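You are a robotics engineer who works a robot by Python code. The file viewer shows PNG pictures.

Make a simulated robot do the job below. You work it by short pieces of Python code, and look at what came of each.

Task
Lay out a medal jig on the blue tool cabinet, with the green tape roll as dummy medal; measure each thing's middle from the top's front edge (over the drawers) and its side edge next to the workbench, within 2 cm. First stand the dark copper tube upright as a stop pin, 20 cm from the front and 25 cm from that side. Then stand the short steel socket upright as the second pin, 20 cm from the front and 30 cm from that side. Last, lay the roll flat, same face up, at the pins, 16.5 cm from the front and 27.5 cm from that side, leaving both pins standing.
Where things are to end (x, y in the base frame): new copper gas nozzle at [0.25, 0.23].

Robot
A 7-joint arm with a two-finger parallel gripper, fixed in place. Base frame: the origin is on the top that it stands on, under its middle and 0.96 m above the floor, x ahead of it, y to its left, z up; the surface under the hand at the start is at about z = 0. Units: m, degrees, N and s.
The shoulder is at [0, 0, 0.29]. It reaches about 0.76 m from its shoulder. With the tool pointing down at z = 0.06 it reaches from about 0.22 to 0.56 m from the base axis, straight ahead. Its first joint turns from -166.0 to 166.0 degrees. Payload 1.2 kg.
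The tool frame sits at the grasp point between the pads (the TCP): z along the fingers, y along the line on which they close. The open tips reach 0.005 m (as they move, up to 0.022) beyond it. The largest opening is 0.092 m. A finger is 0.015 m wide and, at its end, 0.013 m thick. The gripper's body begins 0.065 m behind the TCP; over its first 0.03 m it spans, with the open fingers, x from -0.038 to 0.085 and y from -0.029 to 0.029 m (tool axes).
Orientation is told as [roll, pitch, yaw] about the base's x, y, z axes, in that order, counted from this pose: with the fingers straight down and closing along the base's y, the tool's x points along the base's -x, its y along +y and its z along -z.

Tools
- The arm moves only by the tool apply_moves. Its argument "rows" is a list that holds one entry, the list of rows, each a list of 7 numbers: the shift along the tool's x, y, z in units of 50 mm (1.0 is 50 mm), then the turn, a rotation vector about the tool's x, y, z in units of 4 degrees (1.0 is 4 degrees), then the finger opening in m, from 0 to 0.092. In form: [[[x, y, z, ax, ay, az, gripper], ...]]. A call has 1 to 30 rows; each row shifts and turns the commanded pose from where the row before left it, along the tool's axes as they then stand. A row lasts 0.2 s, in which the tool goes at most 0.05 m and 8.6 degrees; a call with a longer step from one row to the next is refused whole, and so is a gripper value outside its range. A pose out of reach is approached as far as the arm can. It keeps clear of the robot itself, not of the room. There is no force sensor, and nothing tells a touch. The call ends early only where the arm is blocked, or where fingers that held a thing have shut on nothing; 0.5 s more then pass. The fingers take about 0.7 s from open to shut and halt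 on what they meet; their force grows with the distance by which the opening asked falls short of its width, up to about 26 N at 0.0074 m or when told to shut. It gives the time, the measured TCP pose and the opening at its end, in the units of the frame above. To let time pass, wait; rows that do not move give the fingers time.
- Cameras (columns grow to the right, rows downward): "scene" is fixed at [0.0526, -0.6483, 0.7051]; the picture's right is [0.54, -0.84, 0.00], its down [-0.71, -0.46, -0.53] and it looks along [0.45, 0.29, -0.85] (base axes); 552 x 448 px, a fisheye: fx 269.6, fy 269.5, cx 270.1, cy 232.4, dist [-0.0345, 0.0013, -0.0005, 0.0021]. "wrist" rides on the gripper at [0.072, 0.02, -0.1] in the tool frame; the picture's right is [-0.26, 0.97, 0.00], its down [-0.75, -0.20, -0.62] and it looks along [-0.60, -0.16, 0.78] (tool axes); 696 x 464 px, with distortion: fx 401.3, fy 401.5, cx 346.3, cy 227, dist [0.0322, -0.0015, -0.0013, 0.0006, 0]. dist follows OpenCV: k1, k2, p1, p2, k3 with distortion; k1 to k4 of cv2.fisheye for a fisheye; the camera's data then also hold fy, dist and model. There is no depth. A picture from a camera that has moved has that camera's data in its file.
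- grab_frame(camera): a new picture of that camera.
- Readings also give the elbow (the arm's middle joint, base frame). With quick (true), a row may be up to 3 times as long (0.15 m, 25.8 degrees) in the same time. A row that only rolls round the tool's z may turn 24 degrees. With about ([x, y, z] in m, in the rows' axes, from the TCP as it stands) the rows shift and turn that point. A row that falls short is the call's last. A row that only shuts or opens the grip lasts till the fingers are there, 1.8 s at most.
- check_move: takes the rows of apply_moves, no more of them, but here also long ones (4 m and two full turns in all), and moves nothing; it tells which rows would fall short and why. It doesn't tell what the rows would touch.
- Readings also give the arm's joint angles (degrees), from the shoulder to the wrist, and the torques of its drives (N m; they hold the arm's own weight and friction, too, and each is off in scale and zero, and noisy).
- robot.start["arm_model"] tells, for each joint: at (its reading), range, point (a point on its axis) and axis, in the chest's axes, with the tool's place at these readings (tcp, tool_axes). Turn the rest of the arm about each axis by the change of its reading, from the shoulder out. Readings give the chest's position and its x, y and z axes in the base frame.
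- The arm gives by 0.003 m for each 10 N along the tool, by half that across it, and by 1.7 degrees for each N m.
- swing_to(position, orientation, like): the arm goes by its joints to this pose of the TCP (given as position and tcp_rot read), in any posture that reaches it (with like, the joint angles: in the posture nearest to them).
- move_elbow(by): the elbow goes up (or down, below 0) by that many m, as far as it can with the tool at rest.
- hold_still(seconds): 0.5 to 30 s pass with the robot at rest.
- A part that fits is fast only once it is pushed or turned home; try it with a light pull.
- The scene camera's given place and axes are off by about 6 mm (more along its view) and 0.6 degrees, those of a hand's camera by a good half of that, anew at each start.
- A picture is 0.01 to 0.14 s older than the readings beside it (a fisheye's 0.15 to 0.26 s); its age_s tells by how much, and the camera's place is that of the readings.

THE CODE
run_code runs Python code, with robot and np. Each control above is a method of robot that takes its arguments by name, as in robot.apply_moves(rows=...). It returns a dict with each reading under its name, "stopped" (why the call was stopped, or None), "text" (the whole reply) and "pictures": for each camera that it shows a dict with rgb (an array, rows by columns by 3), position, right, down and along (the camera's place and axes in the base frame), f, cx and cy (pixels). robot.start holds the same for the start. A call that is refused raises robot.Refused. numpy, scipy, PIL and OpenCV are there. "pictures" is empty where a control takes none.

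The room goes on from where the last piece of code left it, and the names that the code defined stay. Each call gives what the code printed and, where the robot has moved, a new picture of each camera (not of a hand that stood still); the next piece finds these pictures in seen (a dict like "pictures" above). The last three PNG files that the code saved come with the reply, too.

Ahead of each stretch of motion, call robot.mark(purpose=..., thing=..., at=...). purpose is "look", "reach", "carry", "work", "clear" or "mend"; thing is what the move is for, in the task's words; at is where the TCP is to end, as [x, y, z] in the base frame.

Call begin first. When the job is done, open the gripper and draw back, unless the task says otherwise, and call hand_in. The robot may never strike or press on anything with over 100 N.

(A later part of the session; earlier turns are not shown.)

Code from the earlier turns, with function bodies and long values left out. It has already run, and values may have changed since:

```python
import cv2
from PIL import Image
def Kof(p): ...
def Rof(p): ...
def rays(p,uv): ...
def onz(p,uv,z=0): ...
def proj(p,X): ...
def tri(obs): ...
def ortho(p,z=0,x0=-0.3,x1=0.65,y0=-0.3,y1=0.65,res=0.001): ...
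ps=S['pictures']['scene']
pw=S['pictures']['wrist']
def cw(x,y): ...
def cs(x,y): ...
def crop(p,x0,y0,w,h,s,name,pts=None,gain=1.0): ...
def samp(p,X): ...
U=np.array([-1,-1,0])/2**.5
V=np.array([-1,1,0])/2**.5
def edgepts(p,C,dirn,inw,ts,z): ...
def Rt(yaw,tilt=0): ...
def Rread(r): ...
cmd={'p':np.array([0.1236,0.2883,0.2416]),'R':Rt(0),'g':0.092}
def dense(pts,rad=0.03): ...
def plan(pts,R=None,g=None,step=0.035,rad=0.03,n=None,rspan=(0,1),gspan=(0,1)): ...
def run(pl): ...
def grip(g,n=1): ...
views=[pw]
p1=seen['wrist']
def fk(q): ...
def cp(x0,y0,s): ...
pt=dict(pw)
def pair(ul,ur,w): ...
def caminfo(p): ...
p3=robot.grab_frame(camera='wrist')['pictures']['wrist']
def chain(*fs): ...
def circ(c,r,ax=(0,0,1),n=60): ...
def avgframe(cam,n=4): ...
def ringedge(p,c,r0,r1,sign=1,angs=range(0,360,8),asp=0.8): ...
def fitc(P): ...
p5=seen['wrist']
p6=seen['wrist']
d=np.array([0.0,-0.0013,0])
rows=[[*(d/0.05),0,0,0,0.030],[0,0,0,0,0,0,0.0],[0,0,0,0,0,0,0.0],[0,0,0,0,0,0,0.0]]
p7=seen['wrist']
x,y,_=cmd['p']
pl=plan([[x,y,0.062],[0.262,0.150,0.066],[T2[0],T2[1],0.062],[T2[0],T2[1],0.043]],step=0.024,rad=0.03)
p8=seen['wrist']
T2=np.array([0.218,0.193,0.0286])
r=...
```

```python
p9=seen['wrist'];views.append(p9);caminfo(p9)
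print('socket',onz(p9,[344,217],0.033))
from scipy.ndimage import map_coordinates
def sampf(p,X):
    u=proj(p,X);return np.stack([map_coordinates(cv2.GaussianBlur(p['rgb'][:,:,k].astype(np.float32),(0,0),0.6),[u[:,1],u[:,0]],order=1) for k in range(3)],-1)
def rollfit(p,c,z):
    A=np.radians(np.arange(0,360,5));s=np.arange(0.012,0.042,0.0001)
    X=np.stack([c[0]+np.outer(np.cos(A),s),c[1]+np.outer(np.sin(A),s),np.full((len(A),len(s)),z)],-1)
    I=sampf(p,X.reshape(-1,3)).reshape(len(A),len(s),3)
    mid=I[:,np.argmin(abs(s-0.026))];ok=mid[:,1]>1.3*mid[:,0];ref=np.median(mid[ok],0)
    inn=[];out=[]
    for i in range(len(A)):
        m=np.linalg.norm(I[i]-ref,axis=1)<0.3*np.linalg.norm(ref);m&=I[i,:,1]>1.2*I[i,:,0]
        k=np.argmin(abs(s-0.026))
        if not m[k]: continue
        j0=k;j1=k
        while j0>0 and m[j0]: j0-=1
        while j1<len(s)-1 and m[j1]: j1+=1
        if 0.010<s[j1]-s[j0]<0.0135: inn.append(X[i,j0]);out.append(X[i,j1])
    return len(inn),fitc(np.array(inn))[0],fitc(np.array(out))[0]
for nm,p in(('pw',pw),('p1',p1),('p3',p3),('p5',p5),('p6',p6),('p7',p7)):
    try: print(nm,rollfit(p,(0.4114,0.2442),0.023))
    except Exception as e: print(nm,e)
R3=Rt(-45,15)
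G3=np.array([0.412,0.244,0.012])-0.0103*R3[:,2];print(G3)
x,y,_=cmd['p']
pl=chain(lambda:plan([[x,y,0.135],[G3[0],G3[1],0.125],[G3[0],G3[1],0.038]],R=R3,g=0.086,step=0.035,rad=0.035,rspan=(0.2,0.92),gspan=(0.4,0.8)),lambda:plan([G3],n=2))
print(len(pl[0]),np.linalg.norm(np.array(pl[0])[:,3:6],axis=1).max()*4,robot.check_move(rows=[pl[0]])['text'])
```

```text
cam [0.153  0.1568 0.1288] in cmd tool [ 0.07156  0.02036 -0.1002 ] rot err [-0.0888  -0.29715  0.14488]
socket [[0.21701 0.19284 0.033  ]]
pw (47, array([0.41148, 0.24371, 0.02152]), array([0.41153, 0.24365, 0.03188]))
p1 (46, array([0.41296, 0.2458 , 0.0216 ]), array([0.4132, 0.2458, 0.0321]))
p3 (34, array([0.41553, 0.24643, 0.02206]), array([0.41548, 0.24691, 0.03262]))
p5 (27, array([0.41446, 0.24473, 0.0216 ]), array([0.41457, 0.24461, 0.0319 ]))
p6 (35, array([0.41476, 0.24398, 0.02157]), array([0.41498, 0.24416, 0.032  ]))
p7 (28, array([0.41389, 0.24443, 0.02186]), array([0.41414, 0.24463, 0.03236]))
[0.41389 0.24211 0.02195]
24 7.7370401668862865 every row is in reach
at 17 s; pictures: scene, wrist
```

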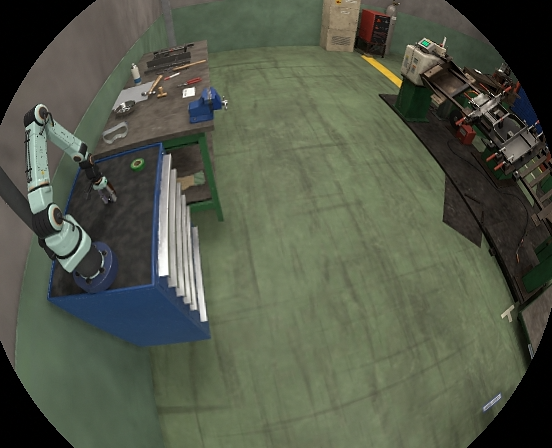

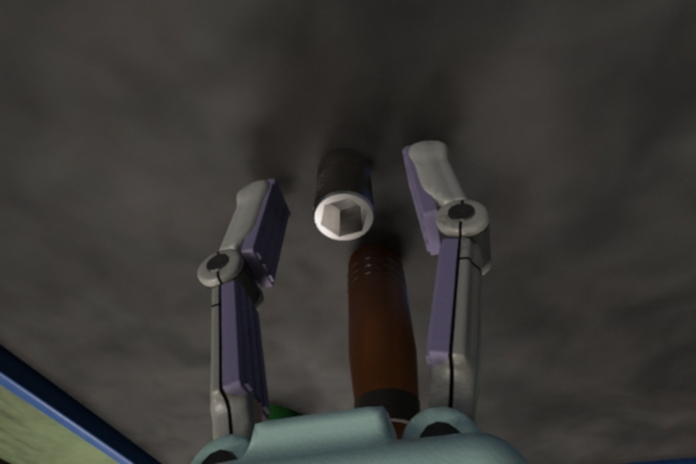

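```python
G3=np.array([0.4135,0.2435,0.012])-0.0103*R3[:,2]
pl=chain(lambda:plan([[x,y,0.135],[G3[0],G3[1],0.125],[G3[0],G3[1],0.038]],R=R3,g=0.086,n=20,rad=0.035,rspan=(0.2,0.93),gspan=(0.4,0.8)),lambda:plan([G3],n=2))
robot.mark(purpose='reach',thing='green tape roll',at=G3.tolist())
r=run(pl)
```

```text
stopped None t 21.9 pos [0.4166, 0.2419, 0.0215] cmd [0.41539 0.24161 0.02195] rot [0.1, 14.7, -44.8] open 0.0861 
  q [-19.0, 67.8, 8.7, 65.6, -9.3, 52.0, 74.7] tau [-0.55, -9.86, 0.42, -3.35, -0.09, -0.05, -0.03]
at 22 s; pictures: scene, wrist
```

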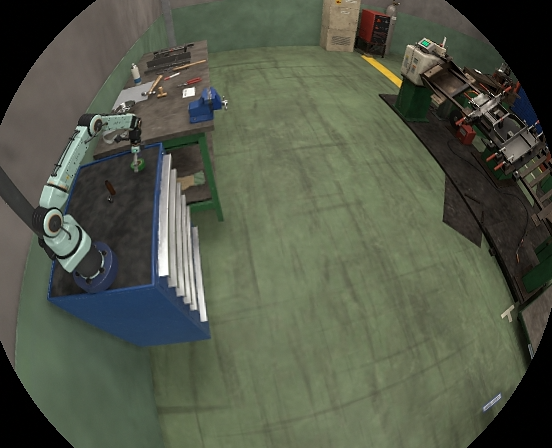

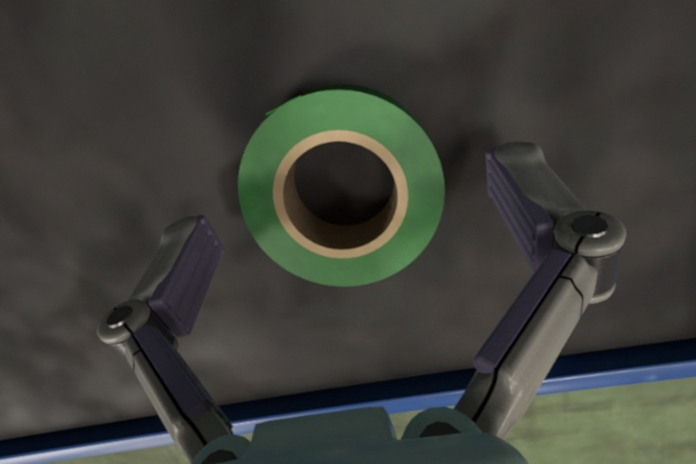

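```python
p10=seen['wrist'];views.append(p10);caminfo(p10)
for z in(0.021,0.023,0.025):
    c0=onz(p10,[341,197],z)[0];n,fi,fo=rollfit(p10,c0,z);print(z,n,fi,fo)
    Rw=Rof(p10).T@Rof(pt)
    print(' in tool: top',Rw.T@(np.r_[fi[:2],z]-p10['position'])+pt['position'],'mid',Rw.T@(np.r_[fi[:2],z-0.008]-p10['position'])+pt['position'])
crop(seen['scene'],85,135,80,80,13,'a.png',gain=1.6)
```

```text
cam [0.3979 0.2883 0.1376] in cmd tool [ 0.07376  0.02065 -0.09997] rot err [-0.19691 -0.18052  0.01179]
0.021 64 [0.41129 0.24628 0.02116] [0.41135 0.24627 0.032  ]
 in tool: top [ 0.00429 -0.00058  0.00263] mid [ 0.00224 -0.00061  0.01037]
0.023 64 [0.41105 0.24701 0.02081] [0.41111 0.247   0.03145]
 in tool: top [ 0.00546 -0.00023  0.00088] mid [ 0.00341 -0.00026  0.00861]
0.025 64 [0.41082 0.24771 0.02044] [0.41088 0.24771 0.0309 ]
 in tool: top [ 0.00661  0.00011 -0.00089] mid [0.00456 0.00009 0.00685]
at 22 s; pictures: a.png
```

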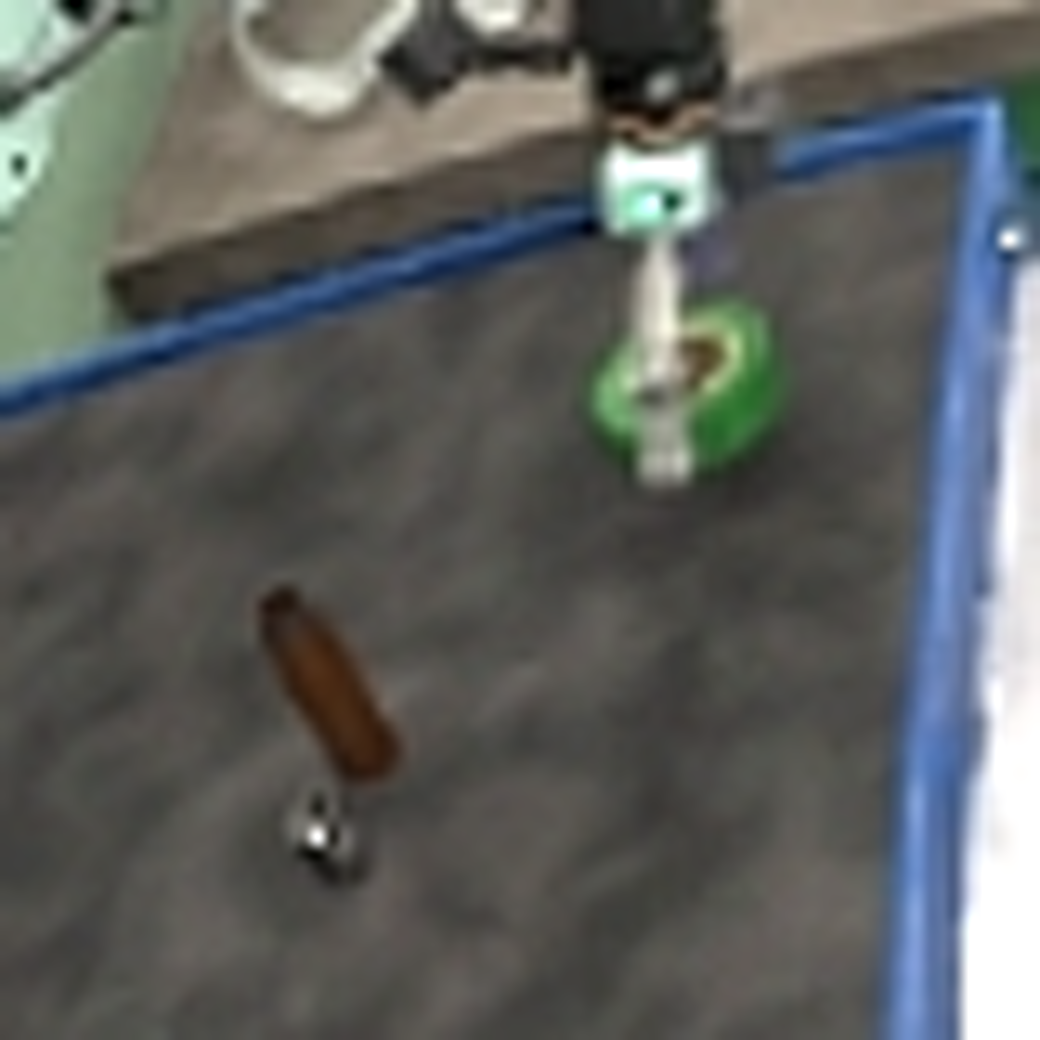

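```python
r=run(([[0,0,0,0,0,0,0.04]]*3,{'g':0.04}))
```

```text
stopped None t 23.1 pos [0.4168, 0.2418, 0.0218] cmd [0.41539 0.24161 0.02195] rot [0.2, 14.7, -44.8] open 0.0614 
  q [-19.0, 67.8, 8.7, 65.6, -9.3, 52.0, 74.6] tau [-0.47, -9.23, 0.31, -2.66, -0.08, 0.12, 0.02]
at 23 s; pictures: scene, wrist
```

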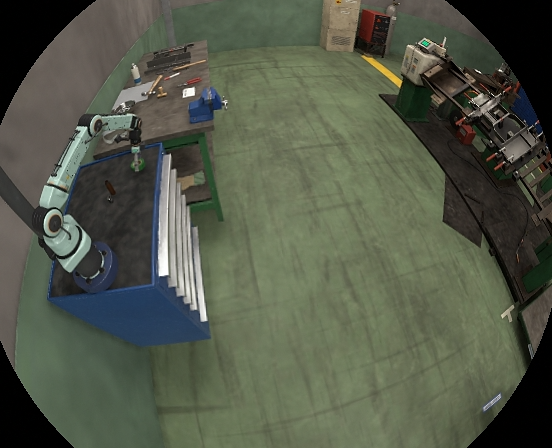

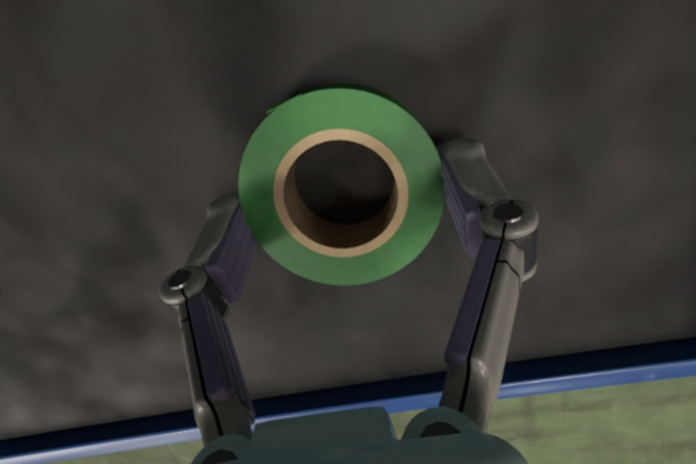

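```python
p11=seen['wrist'];views.append(p11);caminfo(p11)
x,y,z0=cmd['p'];T3=np.array([0.2630,0.1774,z0-0.0003]);P3=T3-0.014*V+[0,0,0.014]
pl=plan([[x,y,0.062],[P3[0]+0.012,P3[1]-0.004,0.060],P3],step=0.028,rad=0.03)
print(len(pl[0]),robot.check_move(rows=[pl[0]])['text'])
robot.mark(purpose='carry',thing='green tape roll',at=T3.tolist())
r=run(pl)
```

```text
cam [0.398  0.2881 0.1378] in cmd tool [ 0.07361  0.02058 -0.10021] rot err [-0.26019 -0.19516 -0.00865]
10 every row is in reach
stopped None t 25.6 pos [0.2731, 0.1681, 0.0363] cmd [0.2729  0.1675  0.03565] rot [0.1, 14.7, -44.8] open 0.0614 
  q [-18.7, 45.5, 3.2, 117.2, -12.3, 22.8, 70.1] tau [-0.65, -7.11, 0.26, -1.35, -0.08, -0.04, 0.04]
at 26 s; pictures: scene, wrist
```

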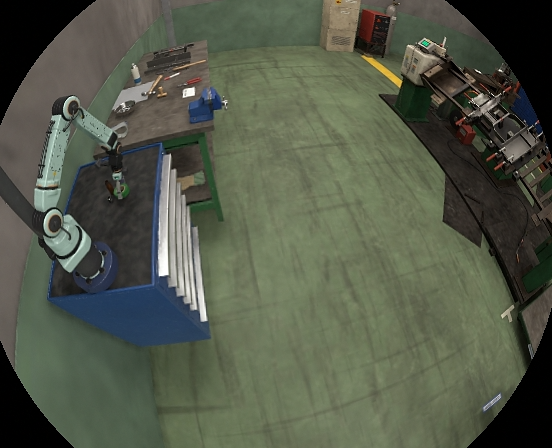

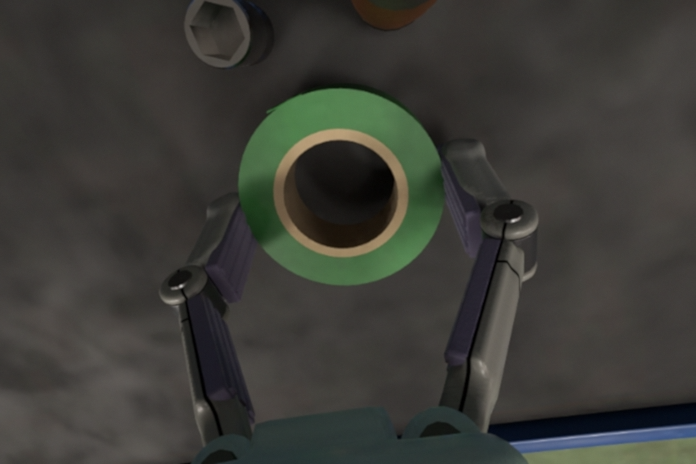

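```python
p12=avgframe('wrist');views.append(p12);caminfo(p12)
zr=0.023+p12['position'][2]-p11['position'][2]
n,fi,fo=rollfit(p12,onz(p12,[341,196],zr)[0],zr);print(n,fi,fo)
sk=onz(p12,[217,32],0.0325)[0];print('socket',sk,np.linalg.norm(sk[:2]-fo[:2]))
crop(p12,170,0,290,130,5,'a.png',pts=np.r_[proj(p12,circ([0.251,0.2276,0.0035],0.0115)),proj(p12,circ(sk,0.0098))],gain=2.2)
Image.fromarray(np.clip(ortho(p12,0.0035,0.19,0.31,0.13,0.25,0.00012)*2.,0,255).astype(np.uint8)).save('b.png')
```

```text
cam [0.2554 0.2143 0.1506] in cmd tool [ 0.07367  0.02072 -0.09927] rot err [-0.13819 -0.23832 -0.12002]
57 [0.26866 0.17323 0.02084] [0.26872 0.17329 0.03145]
socket [0.21755 0.19526 0.0325 ] 0.05568586230183648
at 26 s; pictures: a.png, b.png
```

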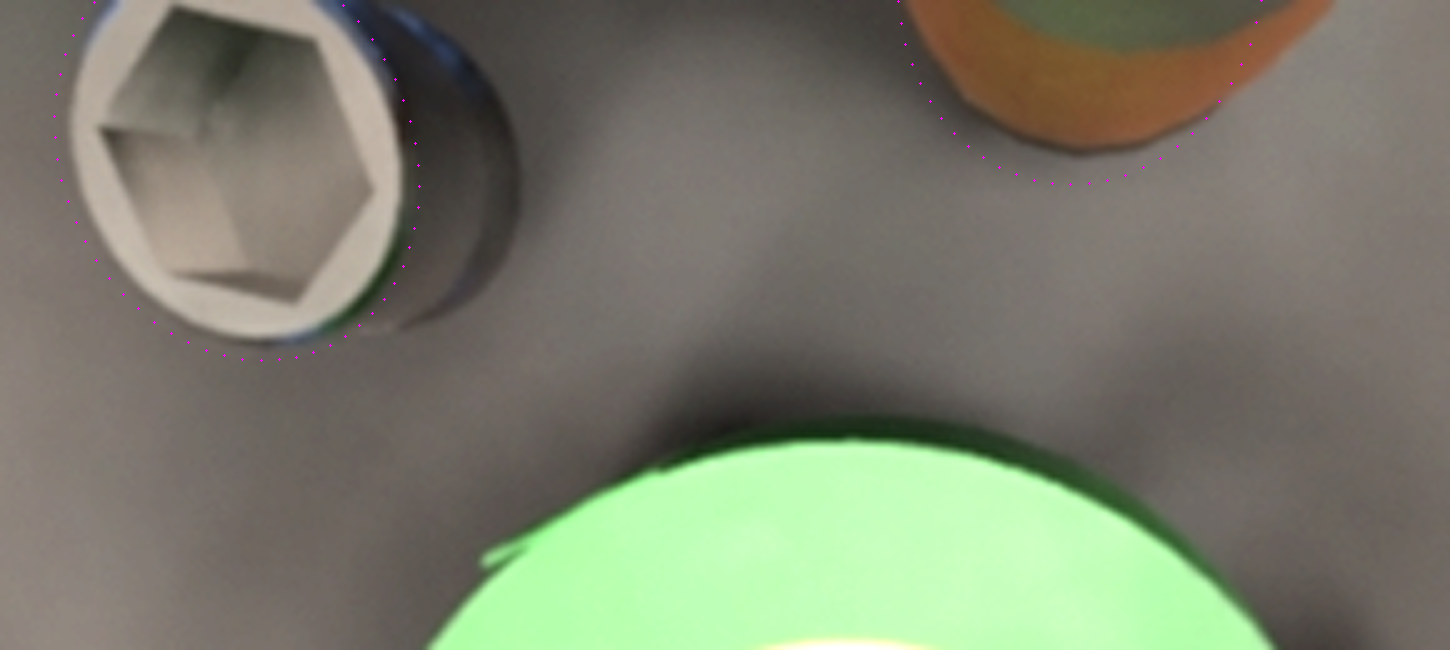

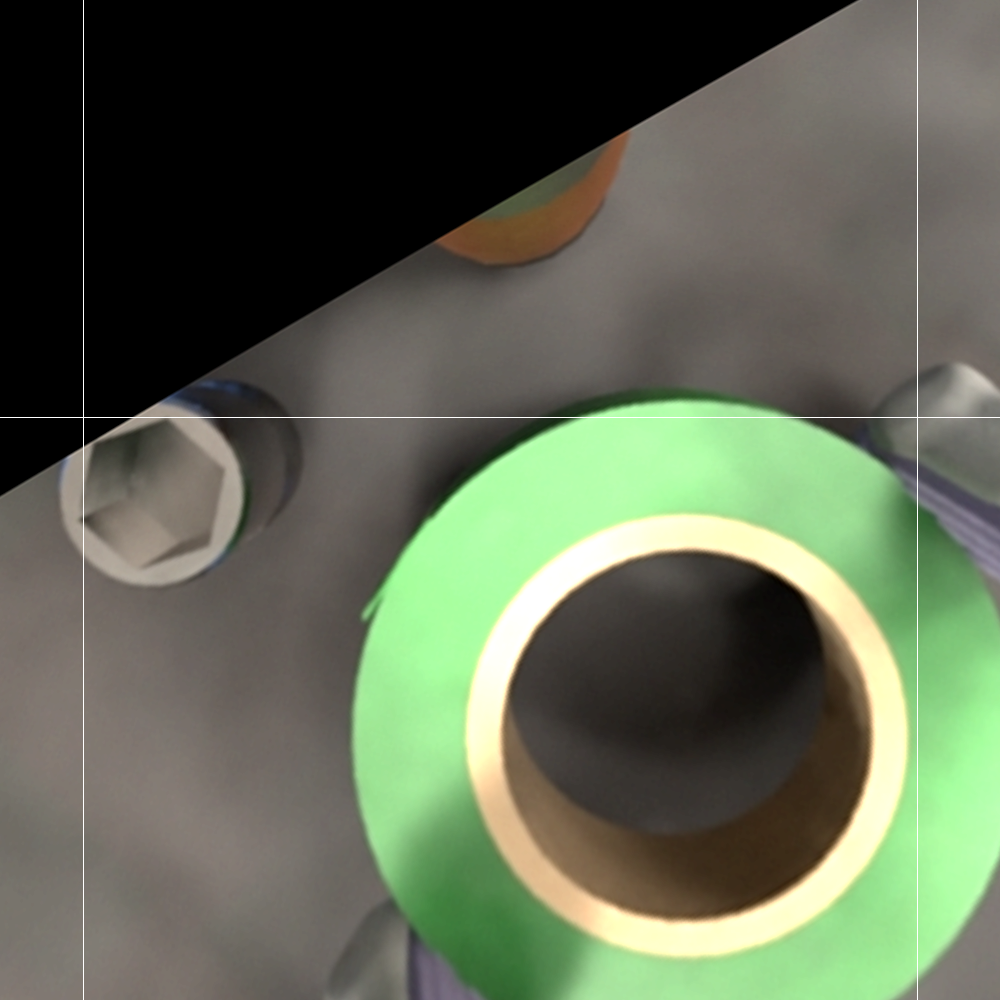

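```python
T3=np.array([0.2640,0.1786,0.0217])
robot.mark(purpose='carry',thing='green tape roll',at=T3.tolist())
r=run(plan([T3+[0,0,0.006],T3],n=6,rad=0.004))
p13=robot.grab_frame(camera='wrist')['pictures']['wrist'];caminfo(p13)
```

```text
stopped None t 27.2 pos [0.2649, 0.1802, 0.0236] cmd [0.264  0.1786 0.0217] rot [0.3, 14.7, -44.8] open 0.0614 
  q [-20.3, 47.5, 4.2, 117.5, -11.4, 20.1, 71.6] tau [-0.46, -5.83, 0.31, -2.0, -0.09, -0.02, 0.04]
cam [0.2469 0.2265 0.138 ] in cmd tool [ 0.0745   0.02178 -0.10044] rot err [-0.14637 -0.26774 -0.17617]
at 27 s; pictures: scene, wrist
```

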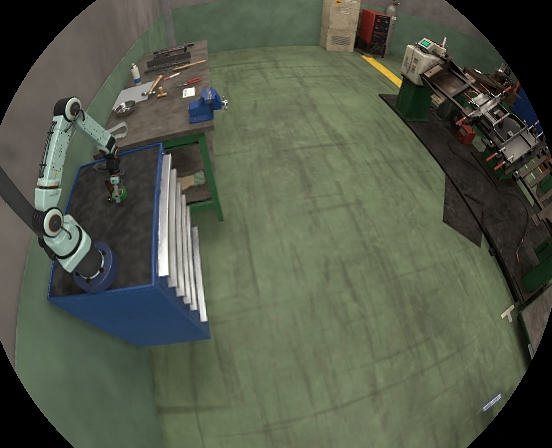

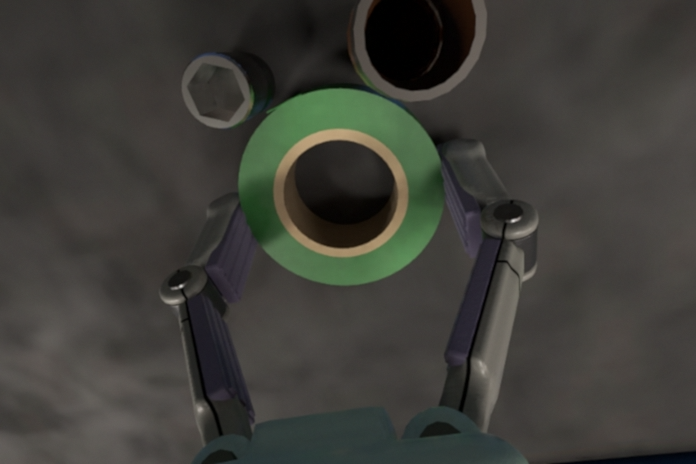

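```python
E=cmd['p']-0.14*cmd['R'][:,2]
robot.mark(purpose='clear',thing='green tape roll',at=E.tolist())
r=grip(0.085)
if r['opening']>0.078:
    r=run(plan([E],step=0.035))
```

```text
stopped None t 28.0 pos [0.2667, 0.1802, 0.0209] cmd [0.264  0.1786 0.0217] rot [0.3, 14.7, -44.8] open 0.0846 
  q [-20.3, 47.9, 4.2, 117.3, -11.4, 19.8, 71.5] tau [-0.25, -7.44, 0.11, -1.39, -0.17, 0.08, 0.01]
stopped None t 29.8 pos [0.2918, 0.1521, 0.1584] cmd [0.28962 0.15298 0.15693] rot [0.3, 14.7, -44.8] open 0.0846 
  q [-13.8, 26.2, 4.0, 114.9, -16.1, 44.5, 73.1] tau [0.21, -6.52, -0.02, -3.15, -0.23, 0.13, 0.0]
at 30 s; pictures: scene, wrist
```

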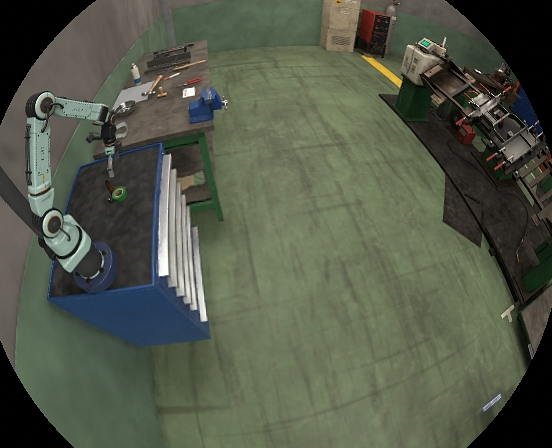

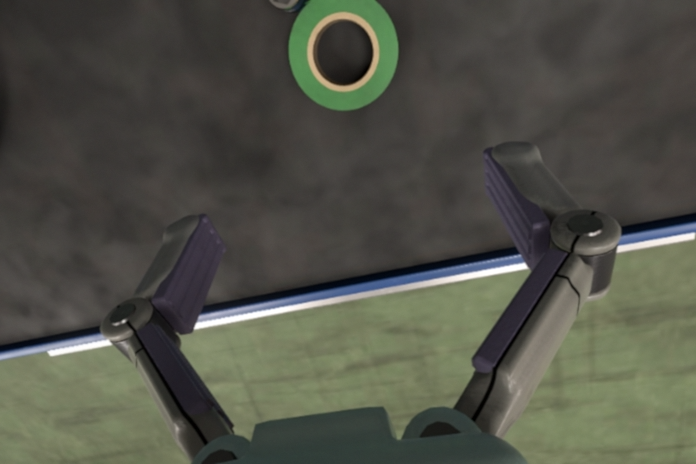

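```python
pf=avgframe('wrist');sf=avgframe('scene',6)
C3=np.array([0.570,0.260,0])
ro=onz(pf,[343.5,52],0.023)[0];tb=onz(p13,[418,27],0.0738)[0];sk=onz(p13,[217,91],0.0325)[0]
for nm,q in(('tube',tb),('socket',sk),('roll',ro)): print(nm,q,'front',(q-C3)@V,'side',(q-C3)@U)
print(edgepts(pf,C3,U,V,np.arange(0.22,0.36,0.03),0.015))
crop(sf,90,165,50,50,20,'a.png',gain=1.9)
print('tube top/foot predicted in scene',proj(sf,[[0.251,0.2276,0.0738],[0.251,0.2276,0.0035]])+np.array(cs(668,397))-proj(ps,[0.3195,0.116,0.0738]))
```

```text
tube [0.25106 0.23137 0.0738 ] front 0.20528061064442582 side 0.24577395497224824
socket [0.21829 0.19701 0.0325 ] front 0.20415555102293462 side 0.29324240548676533
roll [0.25927 0.18501 0.023  ] front 0.1666946819612696 side 0.27275050810436824
[[0.22   0.0024 0.0158]
 [0.25   0.0022 0.016 ]
 [0.28   0.002  0.016 ]
 [0.31   0.002  0.0162]
 [0.34   0.0026 0.0158]]
tube top/foot predicted in scene [[106.00057 181.15719]
 [113.06262 192.78404]]
at 30 s; pictures: a.png
```

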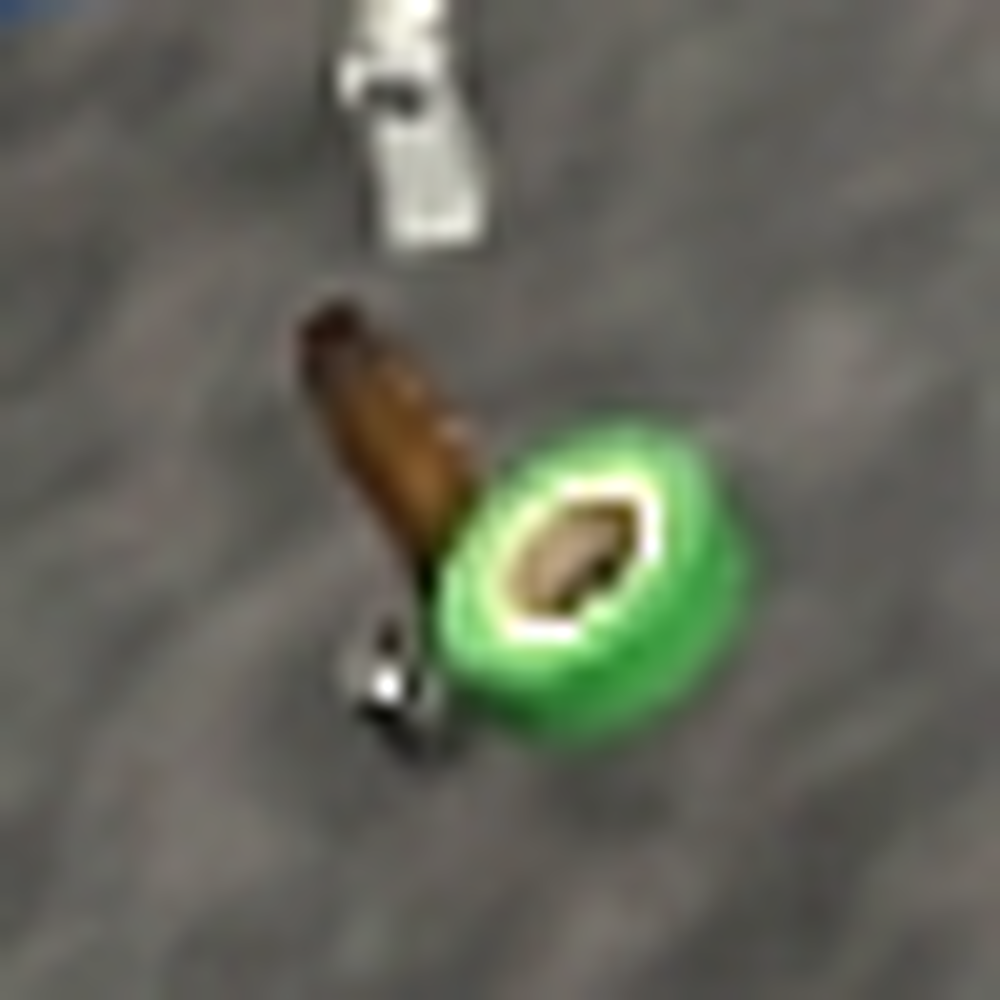

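Request:
hand_in()

```text
Handed in.
```

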